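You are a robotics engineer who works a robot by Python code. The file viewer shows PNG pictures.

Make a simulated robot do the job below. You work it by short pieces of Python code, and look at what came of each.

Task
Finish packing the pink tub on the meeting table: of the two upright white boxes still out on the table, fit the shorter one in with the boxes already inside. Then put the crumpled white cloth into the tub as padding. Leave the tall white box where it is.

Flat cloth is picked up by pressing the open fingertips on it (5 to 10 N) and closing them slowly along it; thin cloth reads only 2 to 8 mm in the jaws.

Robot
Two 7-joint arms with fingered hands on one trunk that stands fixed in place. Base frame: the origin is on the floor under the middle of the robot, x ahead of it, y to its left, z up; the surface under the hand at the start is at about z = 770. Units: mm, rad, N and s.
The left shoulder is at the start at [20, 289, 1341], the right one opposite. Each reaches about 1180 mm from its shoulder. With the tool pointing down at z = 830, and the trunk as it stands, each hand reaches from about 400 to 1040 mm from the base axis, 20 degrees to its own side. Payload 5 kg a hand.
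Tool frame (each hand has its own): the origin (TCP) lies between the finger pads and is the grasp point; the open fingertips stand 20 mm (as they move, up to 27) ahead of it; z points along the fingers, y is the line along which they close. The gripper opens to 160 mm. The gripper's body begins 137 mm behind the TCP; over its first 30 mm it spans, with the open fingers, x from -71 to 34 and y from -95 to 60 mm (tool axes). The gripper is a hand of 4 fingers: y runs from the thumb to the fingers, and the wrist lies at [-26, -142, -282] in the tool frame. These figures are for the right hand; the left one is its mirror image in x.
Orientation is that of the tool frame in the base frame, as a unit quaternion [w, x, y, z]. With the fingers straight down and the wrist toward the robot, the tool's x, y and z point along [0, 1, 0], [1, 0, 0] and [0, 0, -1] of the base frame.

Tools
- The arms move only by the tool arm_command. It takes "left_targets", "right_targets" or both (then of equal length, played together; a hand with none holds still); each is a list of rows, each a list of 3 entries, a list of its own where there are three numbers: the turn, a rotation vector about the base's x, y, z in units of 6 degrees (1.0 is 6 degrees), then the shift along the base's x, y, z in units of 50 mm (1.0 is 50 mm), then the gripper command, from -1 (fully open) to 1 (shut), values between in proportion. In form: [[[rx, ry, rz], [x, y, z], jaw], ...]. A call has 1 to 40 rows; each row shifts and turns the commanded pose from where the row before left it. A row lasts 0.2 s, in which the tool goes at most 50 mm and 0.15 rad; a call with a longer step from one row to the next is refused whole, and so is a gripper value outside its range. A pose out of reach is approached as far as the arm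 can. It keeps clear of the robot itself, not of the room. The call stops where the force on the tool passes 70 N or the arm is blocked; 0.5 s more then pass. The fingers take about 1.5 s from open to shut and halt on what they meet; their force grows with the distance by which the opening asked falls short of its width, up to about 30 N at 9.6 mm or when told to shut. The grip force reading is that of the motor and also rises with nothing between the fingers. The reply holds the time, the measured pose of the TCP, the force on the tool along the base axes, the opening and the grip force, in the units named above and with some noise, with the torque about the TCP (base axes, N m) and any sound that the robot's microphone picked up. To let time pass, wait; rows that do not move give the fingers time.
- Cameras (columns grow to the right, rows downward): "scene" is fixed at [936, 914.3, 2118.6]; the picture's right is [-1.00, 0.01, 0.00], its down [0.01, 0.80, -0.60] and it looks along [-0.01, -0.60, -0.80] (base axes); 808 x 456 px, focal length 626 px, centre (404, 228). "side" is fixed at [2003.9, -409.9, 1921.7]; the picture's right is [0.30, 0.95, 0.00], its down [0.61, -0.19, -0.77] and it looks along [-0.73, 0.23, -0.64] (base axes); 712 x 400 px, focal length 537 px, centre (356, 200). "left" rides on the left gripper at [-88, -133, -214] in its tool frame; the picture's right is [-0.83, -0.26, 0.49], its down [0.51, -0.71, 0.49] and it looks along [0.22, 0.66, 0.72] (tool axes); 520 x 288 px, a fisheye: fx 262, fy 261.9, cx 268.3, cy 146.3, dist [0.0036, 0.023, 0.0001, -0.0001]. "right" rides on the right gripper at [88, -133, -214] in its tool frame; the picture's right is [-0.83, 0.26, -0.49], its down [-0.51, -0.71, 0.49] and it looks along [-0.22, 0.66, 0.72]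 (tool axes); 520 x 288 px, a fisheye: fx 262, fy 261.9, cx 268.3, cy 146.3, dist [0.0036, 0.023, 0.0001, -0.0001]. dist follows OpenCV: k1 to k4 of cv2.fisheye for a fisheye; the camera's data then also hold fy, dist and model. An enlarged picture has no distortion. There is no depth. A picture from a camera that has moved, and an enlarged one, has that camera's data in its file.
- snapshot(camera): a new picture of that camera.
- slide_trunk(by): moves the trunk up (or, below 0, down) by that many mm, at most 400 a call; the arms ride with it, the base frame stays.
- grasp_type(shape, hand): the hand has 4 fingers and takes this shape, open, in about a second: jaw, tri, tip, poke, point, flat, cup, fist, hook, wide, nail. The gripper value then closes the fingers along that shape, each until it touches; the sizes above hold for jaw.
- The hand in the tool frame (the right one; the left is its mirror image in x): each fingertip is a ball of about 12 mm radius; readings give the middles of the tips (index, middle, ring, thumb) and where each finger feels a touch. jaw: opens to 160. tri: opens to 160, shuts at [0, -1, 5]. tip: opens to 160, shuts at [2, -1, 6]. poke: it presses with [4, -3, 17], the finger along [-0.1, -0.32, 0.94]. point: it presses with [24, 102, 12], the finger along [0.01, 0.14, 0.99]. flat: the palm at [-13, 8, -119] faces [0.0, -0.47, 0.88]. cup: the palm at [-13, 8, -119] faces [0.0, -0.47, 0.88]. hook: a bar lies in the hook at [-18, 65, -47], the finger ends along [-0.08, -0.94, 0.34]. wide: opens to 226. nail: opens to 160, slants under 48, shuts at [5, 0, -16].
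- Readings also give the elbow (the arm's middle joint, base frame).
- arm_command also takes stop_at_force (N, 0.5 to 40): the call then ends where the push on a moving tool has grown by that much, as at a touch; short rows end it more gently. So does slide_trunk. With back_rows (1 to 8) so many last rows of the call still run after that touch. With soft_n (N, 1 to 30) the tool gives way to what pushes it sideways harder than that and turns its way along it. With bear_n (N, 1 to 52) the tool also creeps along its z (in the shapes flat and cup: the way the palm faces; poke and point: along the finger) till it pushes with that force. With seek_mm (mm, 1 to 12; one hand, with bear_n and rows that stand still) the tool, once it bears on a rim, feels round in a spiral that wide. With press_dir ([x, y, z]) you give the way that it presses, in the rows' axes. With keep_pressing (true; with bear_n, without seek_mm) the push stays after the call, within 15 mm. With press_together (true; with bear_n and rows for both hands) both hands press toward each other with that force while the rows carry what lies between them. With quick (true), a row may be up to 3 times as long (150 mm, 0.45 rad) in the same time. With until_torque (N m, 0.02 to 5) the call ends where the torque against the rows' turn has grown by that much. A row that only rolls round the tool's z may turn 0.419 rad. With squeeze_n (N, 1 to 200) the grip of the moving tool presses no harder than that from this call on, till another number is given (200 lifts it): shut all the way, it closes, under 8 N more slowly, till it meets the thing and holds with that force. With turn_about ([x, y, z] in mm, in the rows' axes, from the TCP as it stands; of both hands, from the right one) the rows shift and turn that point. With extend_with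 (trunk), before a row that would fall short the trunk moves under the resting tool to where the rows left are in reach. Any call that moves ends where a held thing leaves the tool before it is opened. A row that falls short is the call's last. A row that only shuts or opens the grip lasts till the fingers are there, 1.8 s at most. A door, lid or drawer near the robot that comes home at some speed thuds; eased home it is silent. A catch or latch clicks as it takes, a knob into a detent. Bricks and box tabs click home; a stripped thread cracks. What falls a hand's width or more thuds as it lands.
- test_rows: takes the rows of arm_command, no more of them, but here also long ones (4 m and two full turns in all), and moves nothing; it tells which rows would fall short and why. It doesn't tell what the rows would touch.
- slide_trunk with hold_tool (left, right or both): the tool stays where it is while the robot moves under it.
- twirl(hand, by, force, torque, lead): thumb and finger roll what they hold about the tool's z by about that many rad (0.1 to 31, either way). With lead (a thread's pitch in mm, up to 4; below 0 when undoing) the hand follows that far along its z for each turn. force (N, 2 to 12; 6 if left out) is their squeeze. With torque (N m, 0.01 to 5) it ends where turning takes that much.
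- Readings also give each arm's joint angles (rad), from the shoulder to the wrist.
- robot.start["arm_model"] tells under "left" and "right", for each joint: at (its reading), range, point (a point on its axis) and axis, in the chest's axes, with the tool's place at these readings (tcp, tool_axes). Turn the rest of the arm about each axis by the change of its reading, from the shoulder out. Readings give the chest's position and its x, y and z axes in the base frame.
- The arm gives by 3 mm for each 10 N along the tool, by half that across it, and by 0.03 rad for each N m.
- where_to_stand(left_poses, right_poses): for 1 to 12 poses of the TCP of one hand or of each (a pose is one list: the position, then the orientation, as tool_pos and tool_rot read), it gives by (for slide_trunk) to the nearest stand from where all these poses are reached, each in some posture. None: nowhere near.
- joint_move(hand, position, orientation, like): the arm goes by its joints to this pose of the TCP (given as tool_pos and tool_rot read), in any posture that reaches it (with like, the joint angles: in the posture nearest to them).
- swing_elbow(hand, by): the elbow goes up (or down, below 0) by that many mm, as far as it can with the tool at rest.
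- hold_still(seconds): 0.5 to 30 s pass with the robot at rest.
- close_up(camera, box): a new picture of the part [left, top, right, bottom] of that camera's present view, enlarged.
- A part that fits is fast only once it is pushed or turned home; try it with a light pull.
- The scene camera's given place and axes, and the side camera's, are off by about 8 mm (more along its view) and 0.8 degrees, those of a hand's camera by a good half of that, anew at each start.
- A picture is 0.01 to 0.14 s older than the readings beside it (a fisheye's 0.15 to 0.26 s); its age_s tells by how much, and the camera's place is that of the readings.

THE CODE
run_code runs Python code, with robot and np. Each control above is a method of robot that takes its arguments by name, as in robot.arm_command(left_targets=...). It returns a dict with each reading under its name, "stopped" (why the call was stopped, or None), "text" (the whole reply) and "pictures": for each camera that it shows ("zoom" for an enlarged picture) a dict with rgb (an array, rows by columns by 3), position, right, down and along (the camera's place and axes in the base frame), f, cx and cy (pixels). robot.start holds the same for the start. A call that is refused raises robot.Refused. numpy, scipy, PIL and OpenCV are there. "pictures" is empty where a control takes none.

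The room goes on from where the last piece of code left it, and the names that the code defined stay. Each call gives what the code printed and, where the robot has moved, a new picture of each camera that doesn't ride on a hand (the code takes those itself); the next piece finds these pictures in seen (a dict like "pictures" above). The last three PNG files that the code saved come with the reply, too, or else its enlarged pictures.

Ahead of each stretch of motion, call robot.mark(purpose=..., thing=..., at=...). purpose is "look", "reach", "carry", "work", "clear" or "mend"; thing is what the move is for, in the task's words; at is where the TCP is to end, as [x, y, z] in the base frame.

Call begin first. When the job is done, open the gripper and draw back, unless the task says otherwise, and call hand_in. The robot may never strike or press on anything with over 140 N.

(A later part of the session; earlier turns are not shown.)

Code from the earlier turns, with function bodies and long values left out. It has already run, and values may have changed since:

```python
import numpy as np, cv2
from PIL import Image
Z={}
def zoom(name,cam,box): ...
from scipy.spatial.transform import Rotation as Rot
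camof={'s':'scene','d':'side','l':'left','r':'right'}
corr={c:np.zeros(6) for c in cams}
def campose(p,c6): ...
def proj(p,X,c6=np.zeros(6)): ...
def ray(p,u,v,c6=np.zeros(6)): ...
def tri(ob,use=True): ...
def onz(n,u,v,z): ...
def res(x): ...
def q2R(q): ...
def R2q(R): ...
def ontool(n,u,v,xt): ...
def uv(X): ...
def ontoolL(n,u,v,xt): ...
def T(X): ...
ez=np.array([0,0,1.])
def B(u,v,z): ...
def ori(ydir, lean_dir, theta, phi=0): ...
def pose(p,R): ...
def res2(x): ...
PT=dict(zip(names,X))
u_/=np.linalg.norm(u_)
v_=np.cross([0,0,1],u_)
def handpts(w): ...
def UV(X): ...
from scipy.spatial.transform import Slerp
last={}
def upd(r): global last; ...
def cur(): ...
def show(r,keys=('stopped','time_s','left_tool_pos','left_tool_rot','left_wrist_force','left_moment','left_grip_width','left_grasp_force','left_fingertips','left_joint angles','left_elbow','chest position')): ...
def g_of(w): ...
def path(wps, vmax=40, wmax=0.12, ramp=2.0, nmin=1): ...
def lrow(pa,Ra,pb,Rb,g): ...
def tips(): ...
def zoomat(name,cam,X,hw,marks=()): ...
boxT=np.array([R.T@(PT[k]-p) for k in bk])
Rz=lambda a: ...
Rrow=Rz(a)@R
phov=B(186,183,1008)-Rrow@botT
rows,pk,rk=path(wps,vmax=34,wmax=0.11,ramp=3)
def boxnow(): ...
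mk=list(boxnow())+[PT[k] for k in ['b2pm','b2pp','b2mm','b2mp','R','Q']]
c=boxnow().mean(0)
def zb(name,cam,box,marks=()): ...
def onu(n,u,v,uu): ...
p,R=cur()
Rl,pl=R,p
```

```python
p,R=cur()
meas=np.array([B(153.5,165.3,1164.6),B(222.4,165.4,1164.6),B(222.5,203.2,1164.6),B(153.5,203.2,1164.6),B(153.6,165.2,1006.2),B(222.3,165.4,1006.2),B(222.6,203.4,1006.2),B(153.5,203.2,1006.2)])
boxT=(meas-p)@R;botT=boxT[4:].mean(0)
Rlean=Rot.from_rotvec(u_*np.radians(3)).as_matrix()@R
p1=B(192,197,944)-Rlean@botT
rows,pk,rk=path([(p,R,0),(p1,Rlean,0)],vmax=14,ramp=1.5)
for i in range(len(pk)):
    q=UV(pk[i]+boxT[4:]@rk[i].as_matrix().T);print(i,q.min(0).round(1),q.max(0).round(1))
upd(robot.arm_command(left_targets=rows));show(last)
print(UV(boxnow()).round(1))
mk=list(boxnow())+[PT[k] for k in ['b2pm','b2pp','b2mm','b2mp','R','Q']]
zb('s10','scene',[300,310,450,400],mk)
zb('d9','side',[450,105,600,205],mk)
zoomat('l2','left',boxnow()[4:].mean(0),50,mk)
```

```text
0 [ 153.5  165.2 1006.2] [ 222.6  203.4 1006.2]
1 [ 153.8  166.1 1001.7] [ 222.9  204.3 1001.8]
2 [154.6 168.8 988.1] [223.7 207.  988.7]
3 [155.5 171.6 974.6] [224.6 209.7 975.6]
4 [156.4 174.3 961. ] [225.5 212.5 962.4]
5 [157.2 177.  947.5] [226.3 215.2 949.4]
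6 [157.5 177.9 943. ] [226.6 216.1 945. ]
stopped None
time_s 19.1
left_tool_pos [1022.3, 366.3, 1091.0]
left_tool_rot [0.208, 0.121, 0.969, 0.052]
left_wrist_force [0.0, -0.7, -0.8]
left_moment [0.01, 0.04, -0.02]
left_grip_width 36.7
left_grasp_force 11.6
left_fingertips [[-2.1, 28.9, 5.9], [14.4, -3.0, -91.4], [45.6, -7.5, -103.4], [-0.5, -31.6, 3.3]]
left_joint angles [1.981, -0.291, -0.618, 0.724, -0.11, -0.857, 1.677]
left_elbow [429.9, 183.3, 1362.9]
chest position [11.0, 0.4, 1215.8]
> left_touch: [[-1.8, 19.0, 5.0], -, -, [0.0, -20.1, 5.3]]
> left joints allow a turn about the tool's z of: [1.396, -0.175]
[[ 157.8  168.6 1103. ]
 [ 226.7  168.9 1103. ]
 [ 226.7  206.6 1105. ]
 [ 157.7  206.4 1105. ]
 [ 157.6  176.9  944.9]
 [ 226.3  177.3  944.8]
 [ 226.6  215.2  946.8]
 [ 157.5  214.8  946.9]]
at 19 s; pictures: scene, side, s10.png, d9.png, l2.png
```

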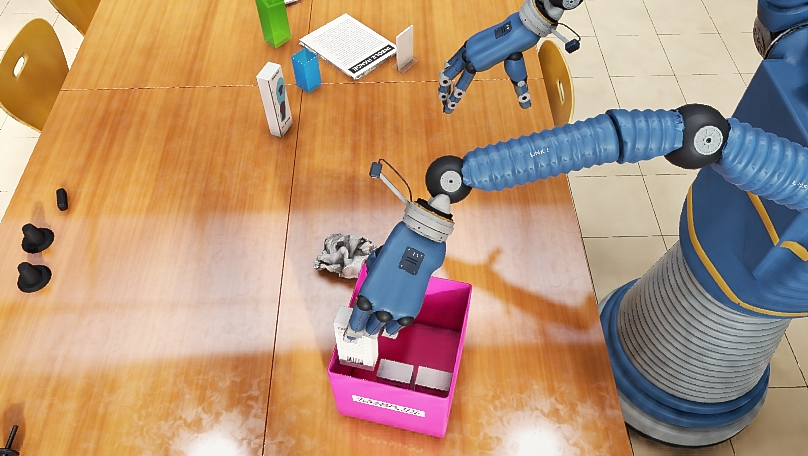

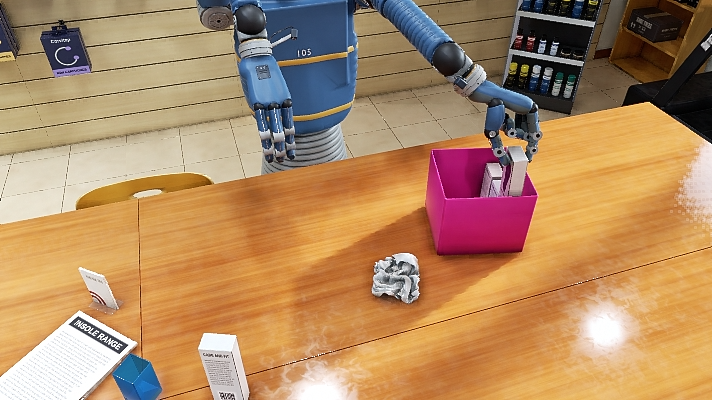

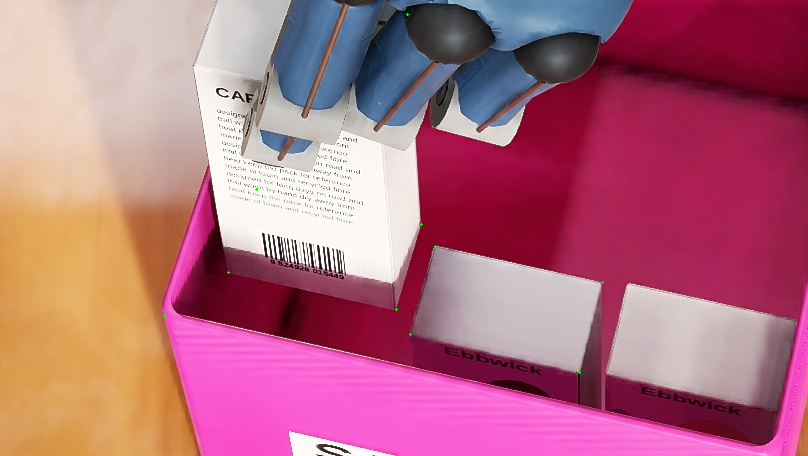

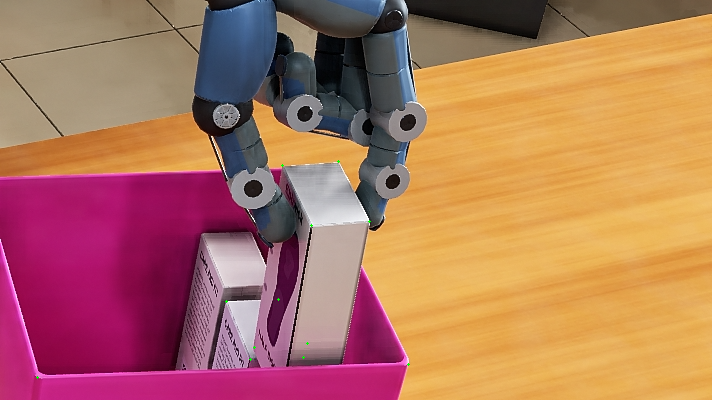

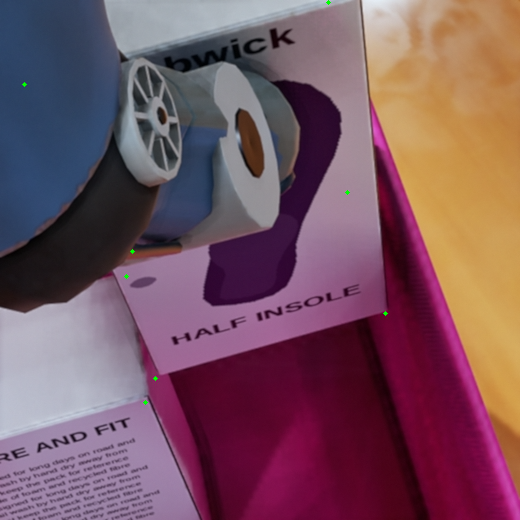

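```python
p,R=cur()
d=B(192,197,786)-(p+R@botT)
rows,pk,rk=path([(p,R,0),(p+d,R,0)],vmax=16,ramp=2)
print(len(rows),robot.test_rows(left_targets=rows+[[[0,0,0],[0,0,-0.4],1]])['text'])
upd(robot.arm_command(left_targets=rows));show(last,('stopped','left_tool_pos','left_wrist_force','left_grip_width'))
print(UV(boxnow()).round(1))
if last['stopped'] is None and abs(last['left_wrist_force'][2])<4:
    upd(robot.arm_command(left_targets=[[[0,0,0],[0,0,-0.04],1.0]]*10,stop_at_force=2.5));show(last)
    print(UV(boxnow()).round(1))
mk=list(boxnow())+[PT[k] for k in ['b2pm','b2pp','b2mm','b2mp','R','Q']]
zb('s10','scene',[300,310,450,400],mk)
zb('d9','side',[450,125,580,205],mk)
zoomat('l2','left',boxnow().mean(0),70,mk)
```

```text
12 every row is in reach
left fingertips at the last pose, as now bent (base frame): [[1031.0, 396.0, 909.0], [969.0, 364.0, 987.0], [937.0, 367.0, 984.0], [1016.0, 338.0, 901.0]]
stopped None
left_tool_pos [1019.9, 367.3, 929.6]
left_wrist_force [0.0, -0.7, -1.2]
left_grip_width 36.7
> left_touch: [[-2.0, 19.6, 5.5], -, -, [0.1, -19.8, 5.3]]
> left joints allow a turn about the tool's z of: [2.269, -0.175]
[[155.2 168.9 941.6]
 [224.1 169.2 941.6]
 [224.1 206.9 943.6]
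 [155.1 206.8 943.6]
 [155.1 177.2 783.5]
 [223.8 177.6 783.4]
 [224.  215.5 785.4]
 [154.9 215.2 785.5]]
stopped stopped in row 7 (left hand): the force on the tool changed by as much as was asked; the commanded pose now lies on the row's line, as far along as the tool got
time_s 24.0
left_tool_pos [1021.4, 368.0, 921.3]
left_tool_rot [0.209, 0.121, 0.969, 0.051]
left_wrist_force [-0.3, -0.3, 1.2]
left_moment [0.0, -0.01, 0.01]
left_grip_width 36.6
left_grasp_force 11.9
left_fingertips [[-1.7, 29.9, 6.2], [14.4, -3.0, -91.4], [45.6, -7.5, -103.4], [-0.7, -30.9, 3.6]]
left_joint angles [1.773, -0.318, -0.688, 0.757, -0.129, -0.696, 1.848]
left_elbow [449.2, 169.0, 1275.6]
chest position [11.0, 0.3, 1215.8]
> left_touch: [[-1.4, 20.7, 4.7], -, -, [0.3, -20.4, 4.6]]
> left joints allow a turn about the tool's z of: [2.269, -0.175]
> stopped in row 7 (left hand): the force on the tool changed by as much as was asked; the commanded pose now lies on the row's line, as far along as the tool got
[[156.4 170.  933.3]
 [225.3 170.3 933.4]
 [225.3 208.  935.3]
 [156.3 207.9 935.3]
 [156.7 178.1 775.1]
 [225.4 178.4 775.2]
 [225.6 216.3 777.1]
 [156.5 216.  777.1]]
at 24 s; pictures: scene, side, s10.png, d9.png, l2.png
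```

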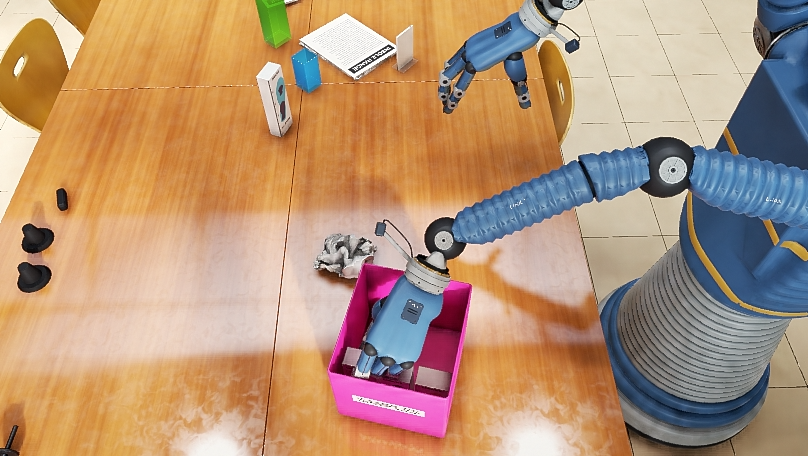

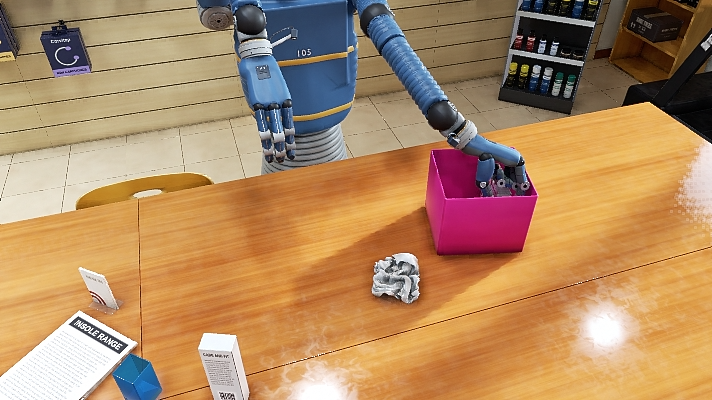

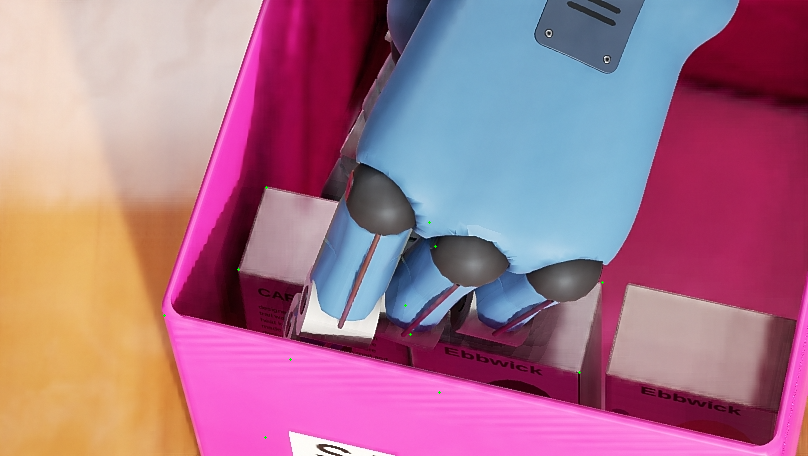

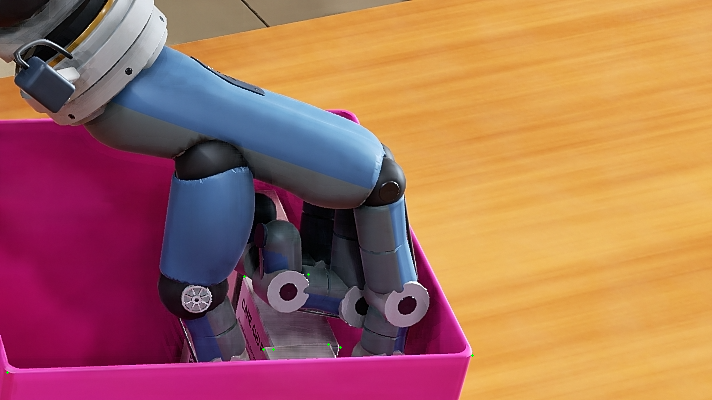

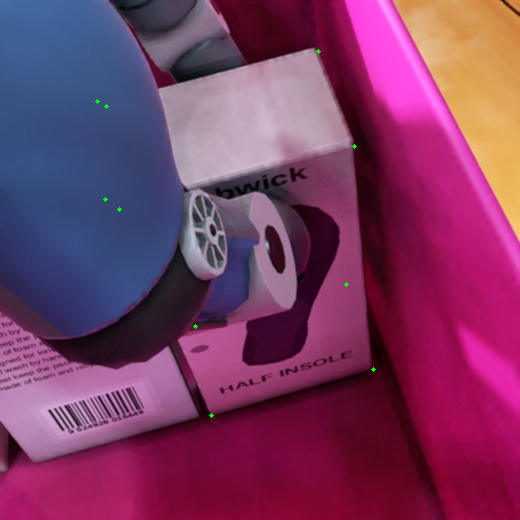

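```python
p,R=cur()
pout=p+[0,0,125]-v_*30-u_*8
robot.mark(purpose='clear',thing='shorter white box',at=[float(x) for x in pout])
rows=[[[0,0,0],[0,0,0],g_of(w)] for w in (40,44,48,48)]
rows+=[[[0,0,0],[0,0,dz/50],g_of(48)] for dz in (5,8,11,14)]
p1=p+[0,0,38]
for fr,w in zip((0.24,0.32,0.28,0.16),(50,54,60,66)):
    rows.append([[0,0,0],[float(x) for x in (pout-p1)*fr/50],g_of(w)])
upd(robot.arm_command(left_targets=rows));show(last)
mk=[B(156.6,178.2,933.5),B(225.5,178.3,933.5),B(225.5,216.3,933.5),B(156.5,216.2,933.5)]+[PT[k] for k in ['b2pm','b2pp','b2mm','b2mp','R','Q']]
zb('s10','scene',[300,310,450,400],mk)
zb('d9','side',[450,125,580,205],mk)
zoomat('l2','left',B(170,197,860),60,mk)
```

```text
stopped None
time_s 28.3
left_tool_pos [1005.1, 339.4, 1045.4]
left_tool_rot [0.209, 0.122, 0.969, 0.052]
left_wrist_force [-0.3, -0.5, 0.3]
left_moment [0.0, -0.01, 0.02]
left_grip_width 61.9
left_grasp_force 0.1
left_fingertips [[0.2, 45.7, 7.0], [14.9, -4.8, -74.0], [45.3, -11.2, -86.6], [0.3, -47.1, 5.0]]
left_joint angles [1.977, -0.375, -0.634, 0.859, -0.096, -0.773, 1.744]
left_elbow [419.8, 142.1, 1358.4]
chest position [10.8, 0.1, 1215.8]
> left joints allow a turn about the tool's z of: [1.396, -0.175]
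at 28 s; pictures: scene, side, s10.png, d9.png, l2.png
```

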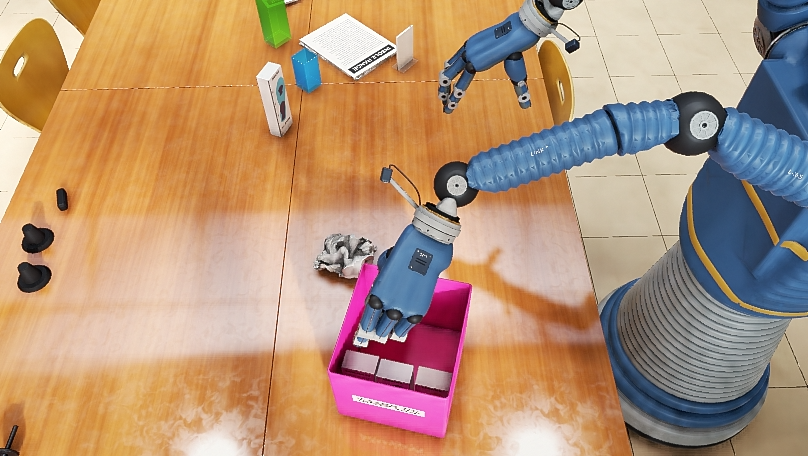

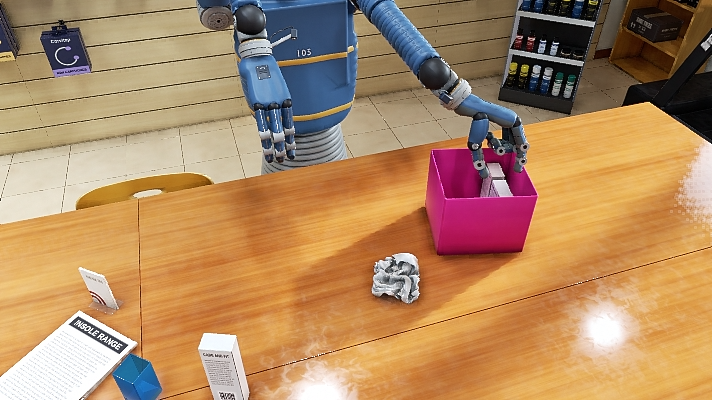

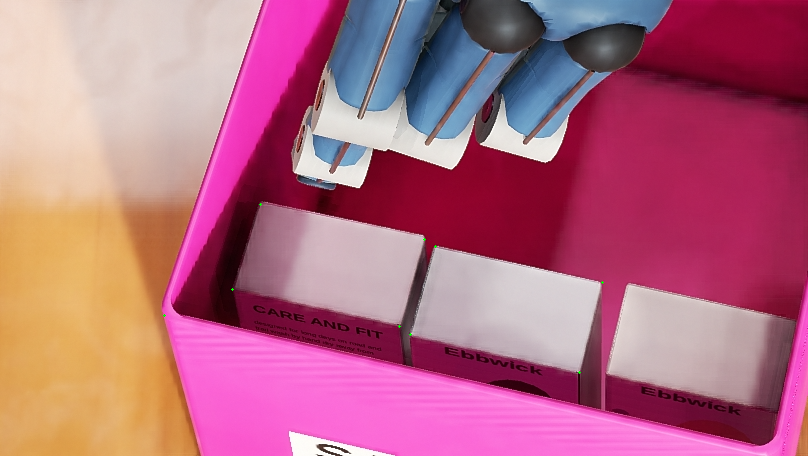

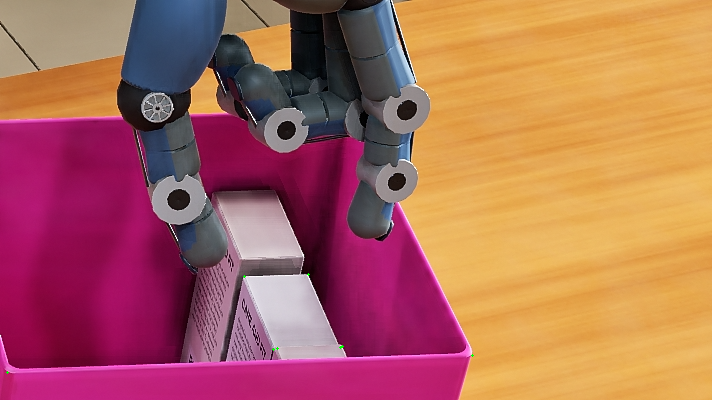

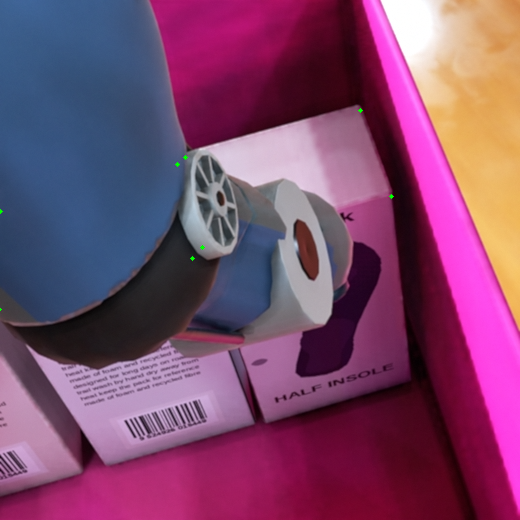

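```python
p,R=cur()
ang=np.radians(-10);dc=np.array([np.cos(ang),np.sin(ang),0]);lc=np.cross(ez,dc)
PHC=23
Rc=ori(dc,lc,0,PHC)
for z,sh in [(1090,1216),(830,1036),(788,1036)]:
    pc=np.array([1072,10,z]);w=pc+Rc@np.array([26,-142,-282]);print(w.round(0),np.linalg.norm(w-[22,287,sh]).round(0))
print([(np.array([1072,10,822])+Rc@np.array(t)).round(0) for t in [[-11,92,5],[19,92,6],[48,93,0],[0,-93,3.5]]])
phc=np.array([1070,10,1075.])
Rm=Slerp([0,1],Rot.from_matrix([R,Rc]))(0.5).as_matrix()
rows,pk,rk=path([(p,R,66),(np.array([1038,180,1080.]),Rm,110),(phc,Rc,160)],vmax=40,wmax=0.13,ramp=2)
for i in range(len(pk)):
    M=rk[i].as_matrix();w=pk[i]+M@np.array([26,-142,-282]);print(i,UV(pk[i]).round(0),UV(pk[i]+M@np.array([0,-80,4])).round(0),np.linalg.norm(w-[22,287,1217]).round(0))
print(robot.test_rows(left_targets=rows)['text'])
```

```text
[ 839.   77. 1294.] 847.0
[ 839.   77. 1034.] 844.0
[839.  77. 992.] 845.0
[array([1155.,  -16.,  853.]), array([1161.,   14.,  852.]), array([1165.,   42.,  858.]), array([989.,  25., 782.])]
0 [[ 178.  159. 1045.]] [[ 183.   81. 1030.]] 819.0
1 [[ 181.  153. 1048.]] [[ 184.   75. 1031.]] 817.0
2 [[ 190.  136. 1054.]] [[ 186.   58. 1035.]] 811.0
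3 [[ 202.  112. 1062.]] [[ 189.   36. 1041.]] 804.0
4 [[ 215.   88. 1070.]] [[ 192.   15. 1045.]] 799.0
5 [[ 227.   63. 1075.]] [[ 196.   -5. 1048.]] 795.0
6 [[ 239.   39. 1079.]] [[ 200.  -25. 1049.]] 794.0
7 [[ 251.   14. 1080.]] [[ 205.  -44. 1049.]] 794.0
8 [[ 264.  -11. 1080.]] [[ 211.  -62. 1047.]] 796.0
9 [[ 276.  -37. 1080.]] [[ 218.  -80. 1046.]] 801.0
10 [[ 289.  -63. 1079.]] [[ 225.  -97. 1044.]] 808.0
11 [[ 301.  -89. 1079.]] [[ 234. -114. 1043.]] 818.0
12 [[ 314. -115. 1077.]] [[ 244. -131. 1042.]] 830.0
13 [[ 323. -135. 1076.]] [[ 252. -144. 1041.]] 840.0
14 [[ 326. -142. 1075.]] [[ 255. -148. 1040.]] 844.0
every row is in reach
left fingertips at the last pose, as now bent (base frame): [[1114.0, 4.0, 1087.0], [1040.0, 32.0, 1142.0], [1035.0, 63.0, 1151.0], [1030.0, 18.0, 1053.0]]
at 28 s; pictures: scene, side
```

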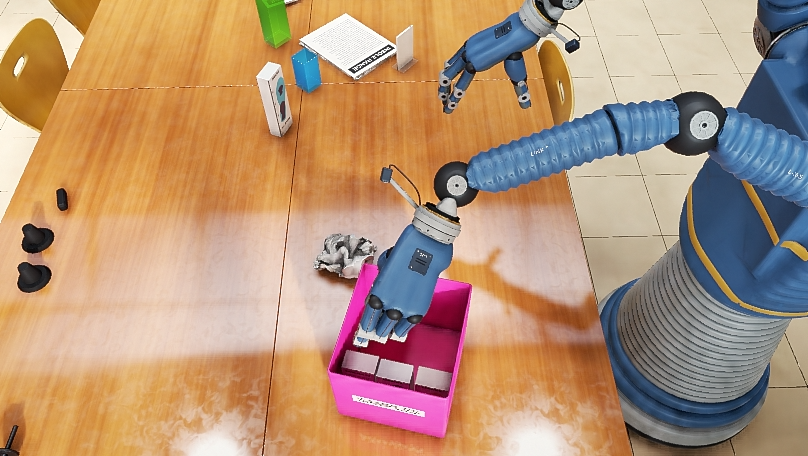

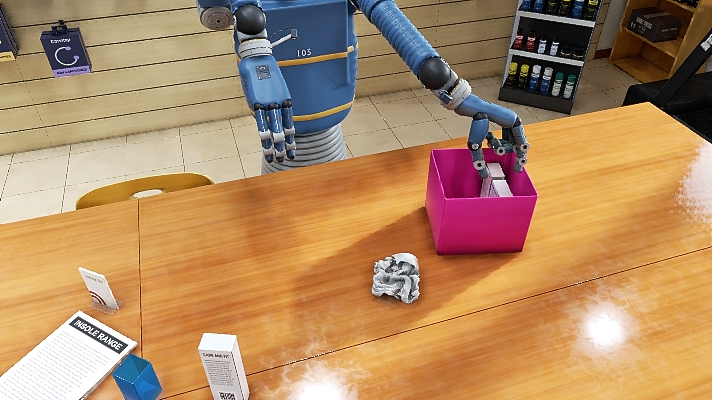

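```python
robot.mark(purpose='reach',thing='crumpled white cloth',at=[1070,10,822])
upd(robot.arm_command(left_targets=rows));show(last,('stopped','left_tool_pos','left_joint angles','left_elbow'))
upd(robot.grasp_type(shape='jaw',hand='left'))
if last['stopped'] is None:
    upd(robot.slide_trunk(by=-195));show(last)
print([t.round(0) for t in tips()])
zb('s11','scene',[290,190,450,290],tips())
zb('d11','side',[320,200,500,320],tips())
zoomat('l3','left',np.array([1078,16,790.]),70,tips())
```

```text
stopped None
left_tool_pos [1069.4, 10.3, 1074.4]
left_joint angles [1.97, -0.155, 0.353, 0.667, -0.799, -0.318, 0.59]
left_elbow [436.3, 206.6, 1354.9]
> left joints allow a turn about the tool's z of: [0.175, -0.524]
stopped None
time_s 35.7
left_tool_pos [1068.0, 8.6, 880.7]
left_tool_rot [0.153, 0.75, 0.631, 0.128]
left_wrist_force [0.1, 0.2, -0.3]
left_moment [0.0, -0.01, 0.02]
left_grip_width 158.9
left_grasp_force 0.1
left_fingertips [[-10.2, 88.2, 5.6], [19.4, 92.5, 6.3], [48.2, 92.9, -0.1], [0.3, -93.3, 3.2]]
left_joint angles [1.963, -0.152, 0.367, 0.66, -0.813, -0.318, 0.592]
left_elbow [439.6, 213.2, 1158.4]
chest position [9.9, -1.0, 1022.3]
[array([1148.,  -16.,  910.]), array([1158.,   13.,  911.]), array([1160.,   41.,  917.]), array([985.,  23., 841.])]
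at 36 s; pictures: scene, side, s11.png, d11.png, l3.png
```

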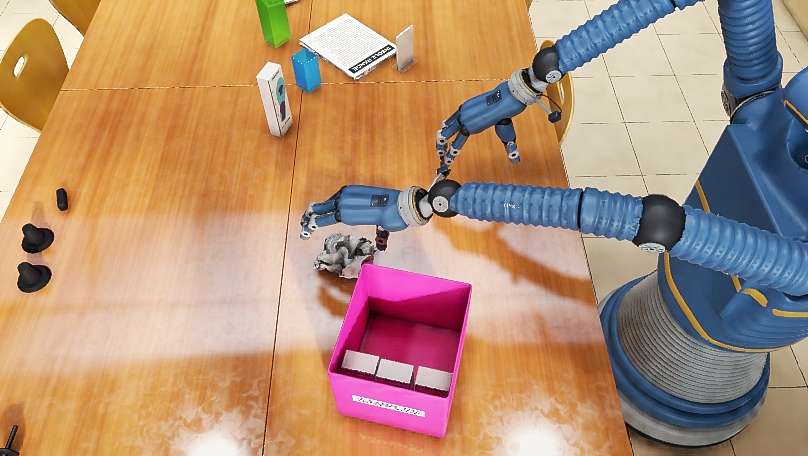

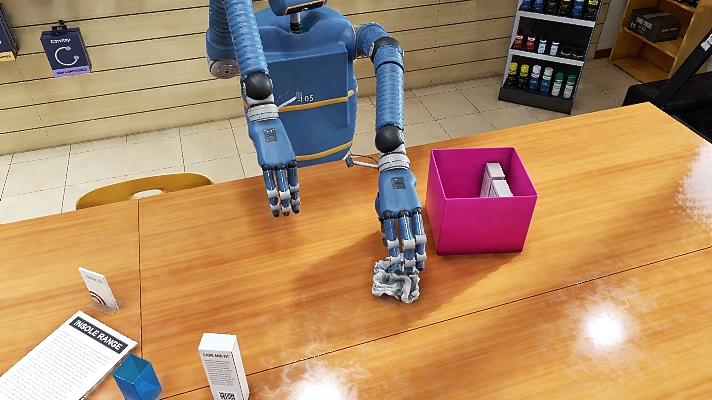

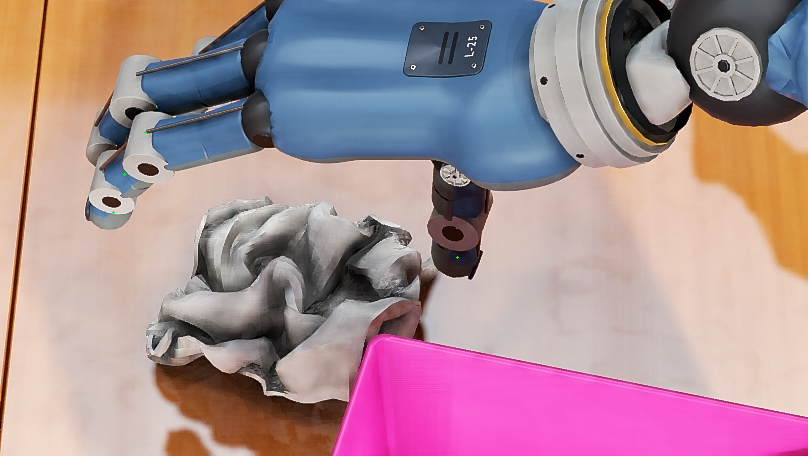

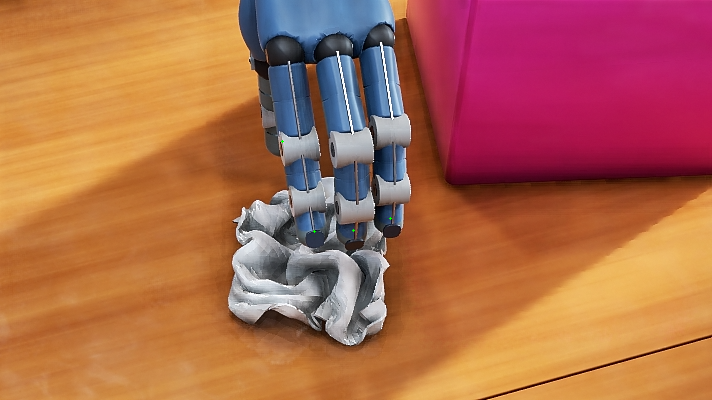

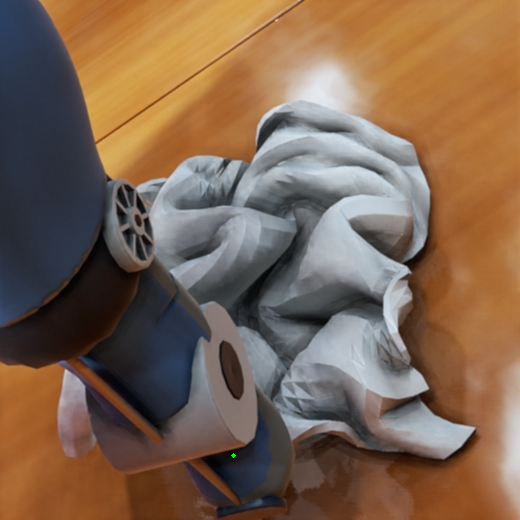

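```python
p,R=cur()
rows,pk,rk=path([(p,R,160),(np.array([1073,9,p[2]-49]),R,160)],vmax=16,ramp=1.5)
print(robot.test_rows(left_targets=rows+[[[0,0,0],[0,0,-0.85],-1]])['text'])
upd(robot.arm_command(left_targets=rows));show(last,('stopped','left_tool_pos','left_wrist_force'))
upd(robot.arm_command(left_targets=[[[0,0,0],[0,0,-0.05],-1.0]]*6,stop_at_force=3));show(last)
print([t.round(1) for t in tips()])
zb('s11','scene',[290,190,450,290],tips())
zb('d11','side',[320,200,500,320],tips())
zoomat('l3','left',np.array([1078,16,790.]),80,tips())
```

```text
every row is in reach
left fingertips at the last pose, as now bent (base frame): [[1156.0, -15.0, 818.0], [1163.0, 14.0, 819.0], [1167.0, 42.0, 825.0], [990.0, 24.0, 749.0]]
stopped None
left_tool_pos [1073.0, 9.8, 829.8]
left_wrist_force [0.2, 0.0, -0.3]
> left joints allow a turn about the tool's z of: [0.0, -0.524]
stopped stopped in row 6 (left hand): the force on the tool changed by as much as was asked; the commanded pose now lies on the row's line, as far along as the tool got
time_s 39.2
left_tool_pos [1073.7, 8.7, 821.8]
left_tool_rot [0.151, 0.75, 0.631, 0.126]
left_wrist_force [0.4, 0.5, 0.7]
left_moment [-0.03, 0.05, 0.0]
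left_grip_width 158.1
left_grasp_force 0.1
left_fingertips [[-10.2, 88.2, 5.6], [19.4, 92.5, 6.3], [48.2, 92.9, -0.1], [0.1, -93.2, 2.6]]
left_joint angles [1.883, -0.171, 0.309, 0.625, -0.81, -0.267, 0.621]
left_elbow [450.0, 202.4, 1126.1]
chest position [9.9, -1.0, 1022.2]
> left_touch: [-, -, -, [-6.4, -108.1, 12.2]]
> left joints allow a turn about the tool's z of: [0.0, -0.524]
> stopped in row 6 (left hand): the force on the tool changed by as much as was asked; the commanded pose now lies on the row's line, as far along as the tool got
[array([1154.3,  -15.6,  850.7]), array([1163.5,   12.8,  851.6]), array([1166.4,   41.6,  857.7]), array([990. ,  23.3, 783.4])]
at 39 s; pictures: scene, side, s11.png, d11.png, l3.png
```

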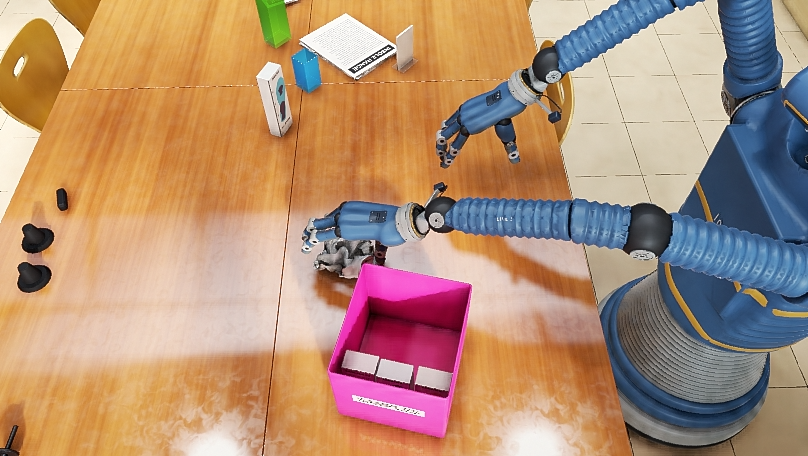

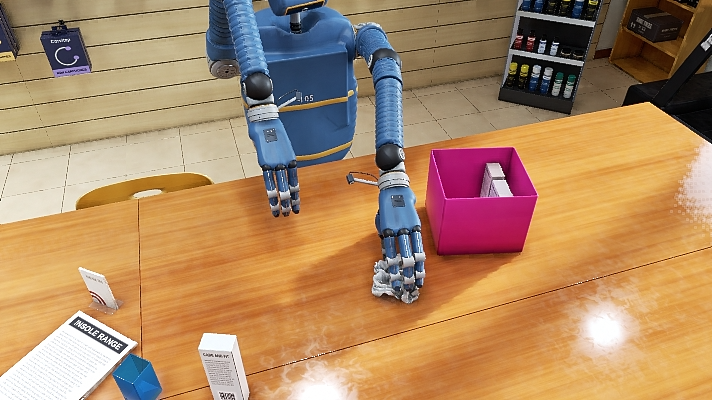

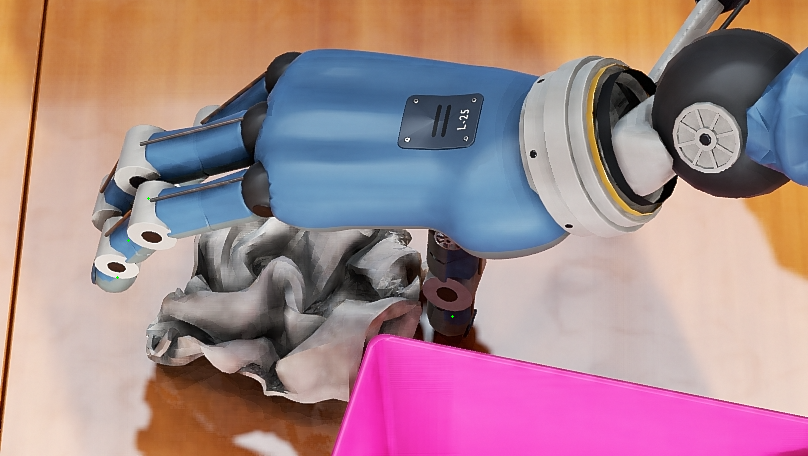

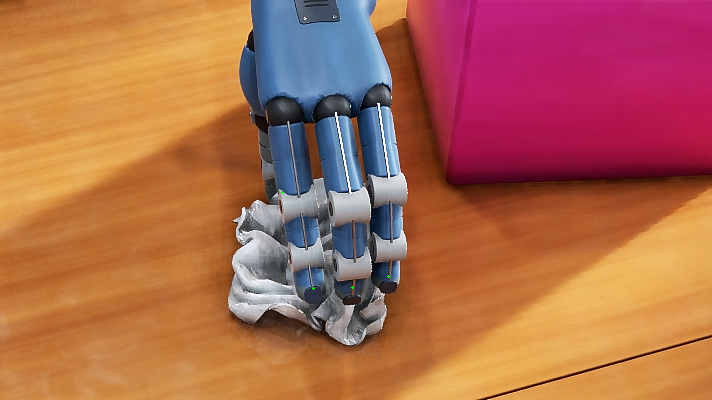

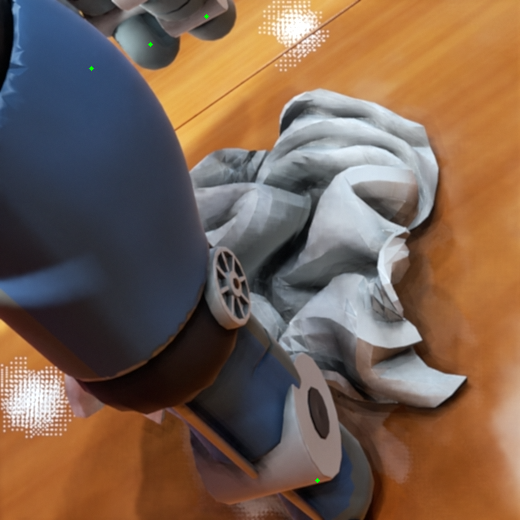

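```python
rows=[]
for i,w in enumerate(np.linspace(160,20,13)[1:]):
    rows.append([[0,0,0],[0,0,0 if i==0 else -2.0/50],g_of(w)])
rows+=[[[0,0,0],[0,0,0],1.0]]*2
upd(robot.arm_command(left_targets=rows,squeeze_n=25));show(last)
print([t.round(1) for t in tips()])
zb('s11','scene',[290,190,450,290])
zb('d11','side',[320,200,500,320])
zoomat('l3','left',np.array([1078,16,790.]),70)
```

```text
stopped None
time_s 42.3
left_tool_pos [1073.0, 9.0, 812.5]
left_tool_rot [0.149, 0.751, 0.631, 0.124]
left_wrist_force [-3.7, 1.3, 17.0]
left_moment [0.15, 0.72, -0.05]
left_grip_width 85.4
left_grasp_force 4.9
left_fingertips [[-10.2, 52.7, 6.7], [19.1, 56.8, 7.4], [47.4, 52.1, 0.3], [0.4, -57.5, 4.4]]
left_joint angles [1.861, -0.175, 0.309, 0.604, -0.805, -0.269, 0.611]
left_elbow [448.2, 204.7, 1114.5]
chest position [7.9, -0.9, 1021.5]
> left_mean force: [-3.79, 1.22, 16.57]
> left_touch: [-, [27.0, 55.0, 20.9], -, [-5.2, -62.2, 19.4]]
> left joints allow a turn about the tool's z of: [0.0, -0.524]
[array([1121.8,   -9.9,  826.4]), array([1130.8,   18.3,  827.2]), array([1128.8,   47.4,  832. ]), array([1022.3,   18.2,  786.6])]
at 42 s; pictures: scene, side, s11.png, d11.png, l3.png
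```

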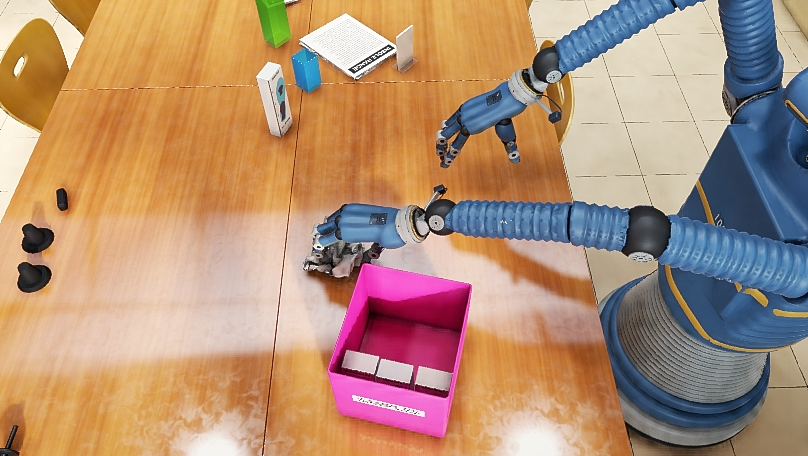

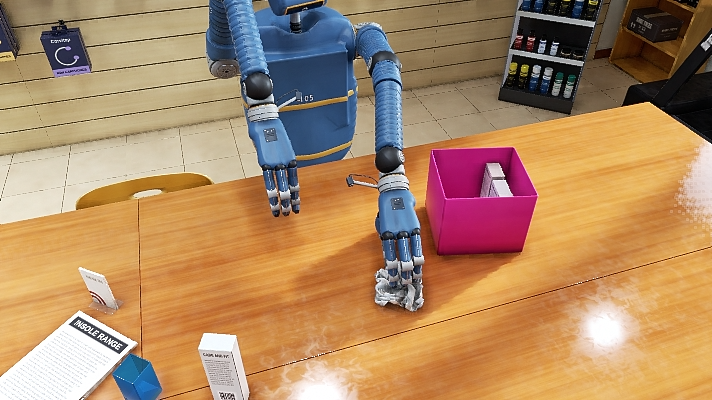

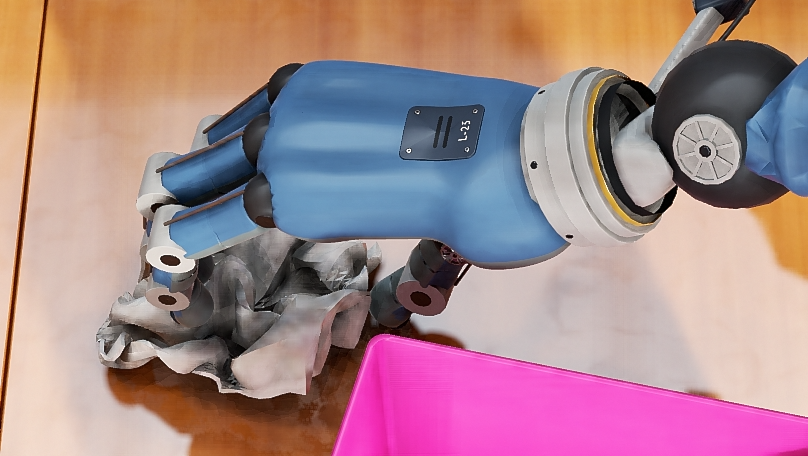

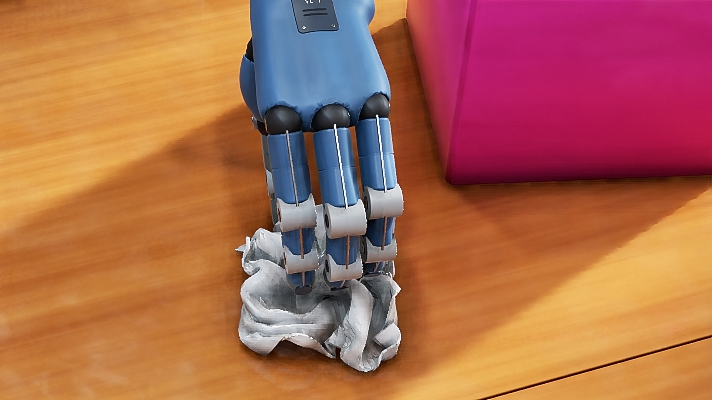

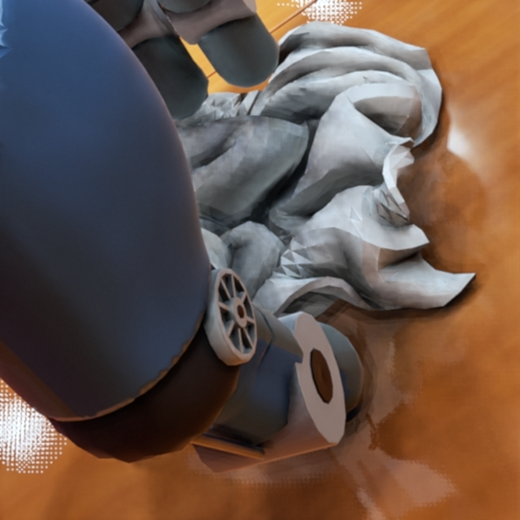

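```python
print(last['text'])
zb('s12','scene',[292,222,392,290])
zb('d12','side',[345,250,455,315])
zoomat('l4','left',np.array([1090,0,790.]),50)
zoomat('r4','right',np.array([1090,10,790.]),40)
a=np.hstack([Z['l4']['rgb'],Z['r4']['rgb']]);Image.fromarray(a).save('lr.png')
```

```text
time_s: 42.3
left_tool_pos: [1073.0, 9.0, 812.5]
left_tool_rot: [0.149, 0.751, 0.631, 0.124]
left_wrist_force: [-3.7, 1.3, 17.0]
left_mean force: [-3.79, 1.22, 16.57]
left_moment: [0.15, 0.72, -0.05]
left_grip_width: 85.4
left_grasp_force: 4.9
left_shape: jaw
left_fingertips: [[-10.2, 52.7, 6.7], [19.1, 56.8, 7.4], [47.4, 52.1, 0.3], [0.4, -57.5, 4.4]]
left_touch: [-, [27.0, 55.0, 20.9], -, [-5.2, -62.2, 19.4]]
left_joint angles: [1.861, -0.175, 0.309, 0.604, -0.805, -0.269, 0.611]
left_elbow: [448.2, 204.7, 1114.5]
right_tool_pos: [721.9, -212.3, 892.5]
right_tool_rot: [-0.001, 0.706, 0.708, -0.001]
right_wrist_force: [-0.5, -0.2, 0.9]
right_mean force: [-0.17, 0.08, -0.2]
right_moment: [0.0, 0.02, -0.01]
right_grip_width: 159.6
right_grasp_force: 0.1
right_shape: jaw
right_fingertips: [[10.6, 90.9, 5.1], [-19.2, 92.2, 6.0], [-47.9, 93.3, 0.4], [0.3, -92.9, 2.6]]
right_joint angles: [2.726, -0.093, 0.038, 1.843, 0.044, -0.23, 0.056]
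right_elbow: [233.6, -247.6, 1411.6]
left joints allow a turn about the tool's z of: [0.0, -0.524]
trunk travel left (down, up): [-24.0, 666.0]
chest position: [7.9, -0.9, 1021.5]
chest axes: [[1.0, 0.0002, -0.0071], [-0.0002, 1.0, 0.0007], [0.0071, -0.0007, 1.0]]
at 42 s; pictures: l4.png, r4.png, lr.png
```

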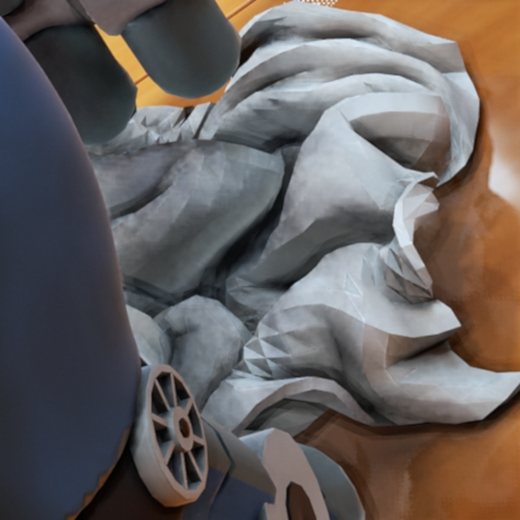

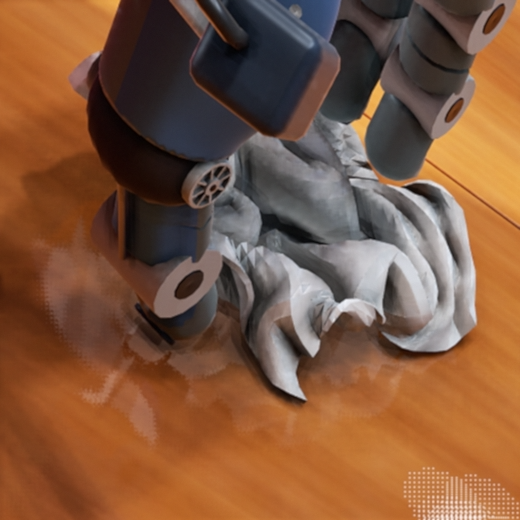

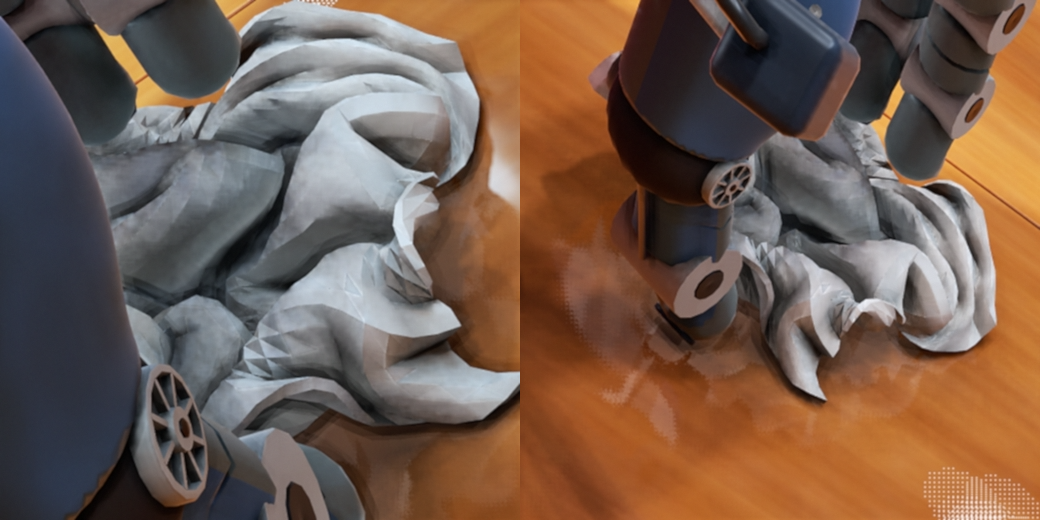

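View /workdir/runs/start0/s12.png

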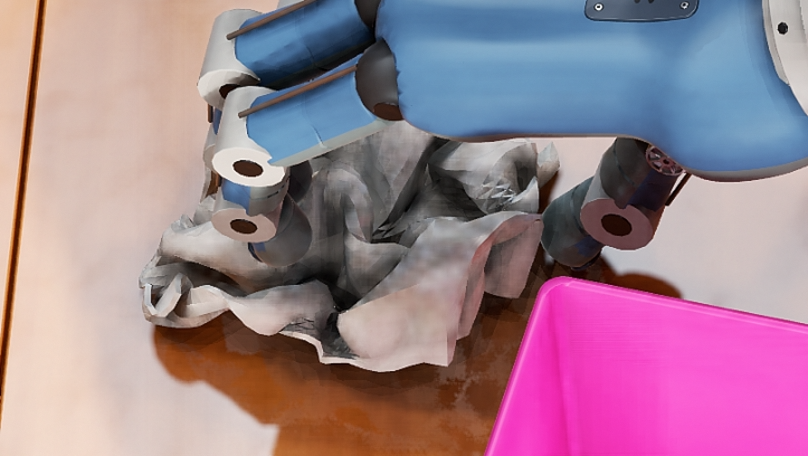

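View /workdir/runs/start0/d12.png

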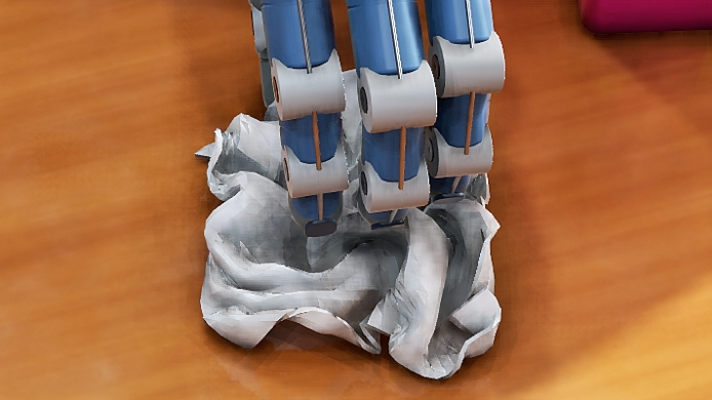

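```python
print('tip old',tri([('s8',585,165),('d7',191,131),('r2',320,309)]).round(1),'new',tri([('s12',555,146),('d12',194,153),('r4',304,402)]).round(1))
pairs=[('d7',191,131,'d12',194,153,773),('d7',410,360,'d12',440,378,790),('d7',342,303,'d12',367,324,800),('d7',225,320,'d12',247,348,780),('d7',478,212,'d12',499,226,800),('s8',334,366,'s12',322,362,790),('s8',160,295,'s12',142,300,790),('s8',585,165,'s12',555,146,773)]
Ao=np.array([onz(a,b,c,z)[:2] for a,b,c,d,e,f,z in pairs]);An=np.array([onz(d,e,f,z)[:2] for a,b,c,d,e,f,z in pairs])
def rigid(Ao,An):
    a=Ao-Ao.mean(0);b=An-An.mean(0);t=np.arctan2((a[:,0]*b[:,1]-a[:,1]*b[:,0]).sum(),(a*b).sum());M=np.array([[np.cos(t),-np.sin(t)],[np.sin(t),np.cos(t)]]);return t,M,An.mean(0)-M@Ao.mean(0)
tc,Mc,oc=rigid(Ao,An);print(np.degrees(tc),Mc@[1078,16]+oc,(Ao@Mc.T+oc-An).round(1))
# orthophotos in the cloth's old frame
def toNew(X): 
    Y=X.copy();Y[...,:2]=X[...,:2]@Mc.T+oc;return Y
views=[('s8',0),('d7',0),('r2',0),('l1',0),('l4',1),('r4',1),('l3',1)]
xs=np.arange(975,1190,1.);ys=np.arange(-90,120,1.)
GX,GY=np.meshgrid(xs,ys)
def ortho(n,new,z,gray=True):
    X=np.stack([GX,GY,np.broadcast_to(z,GX.shape)],-1).astype(float)
    if new:X=toNew(X)
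    q=proj(Z[n],X,corr[camof[n[0]]]).astype(np.float32)
    return cv2.remap(Z[n]['rgb'],q[...,0],q[...,1],cv2.INTER_LINEAR)
ims=[cv2.resize(ortho(n,k,795.)[::-1],None,fx=2,fy=2) for n,k in views[:6]]
Image.fromarray(np.vstack([np.hstack(ims[:3]),np.hstack(ims[3:])])).save('ortho.png')
```

```text
tip old [1000.   -24.6  773.4] new [1032.  -35.  773.]
3.919759182885183 [1107.24212966   11.6143122 ] [[ 0.4  0.2]
 [ 0.7 -0. ]
 [ 0.5  0.3]
 [-0.1  0.7]
 [-1.8 -0.6]
 [ 0.5 -0.9]
 [ 0.3 -0.2]
 [-0.6  0.6]]
at 42 s; pictures: ortho.png
```

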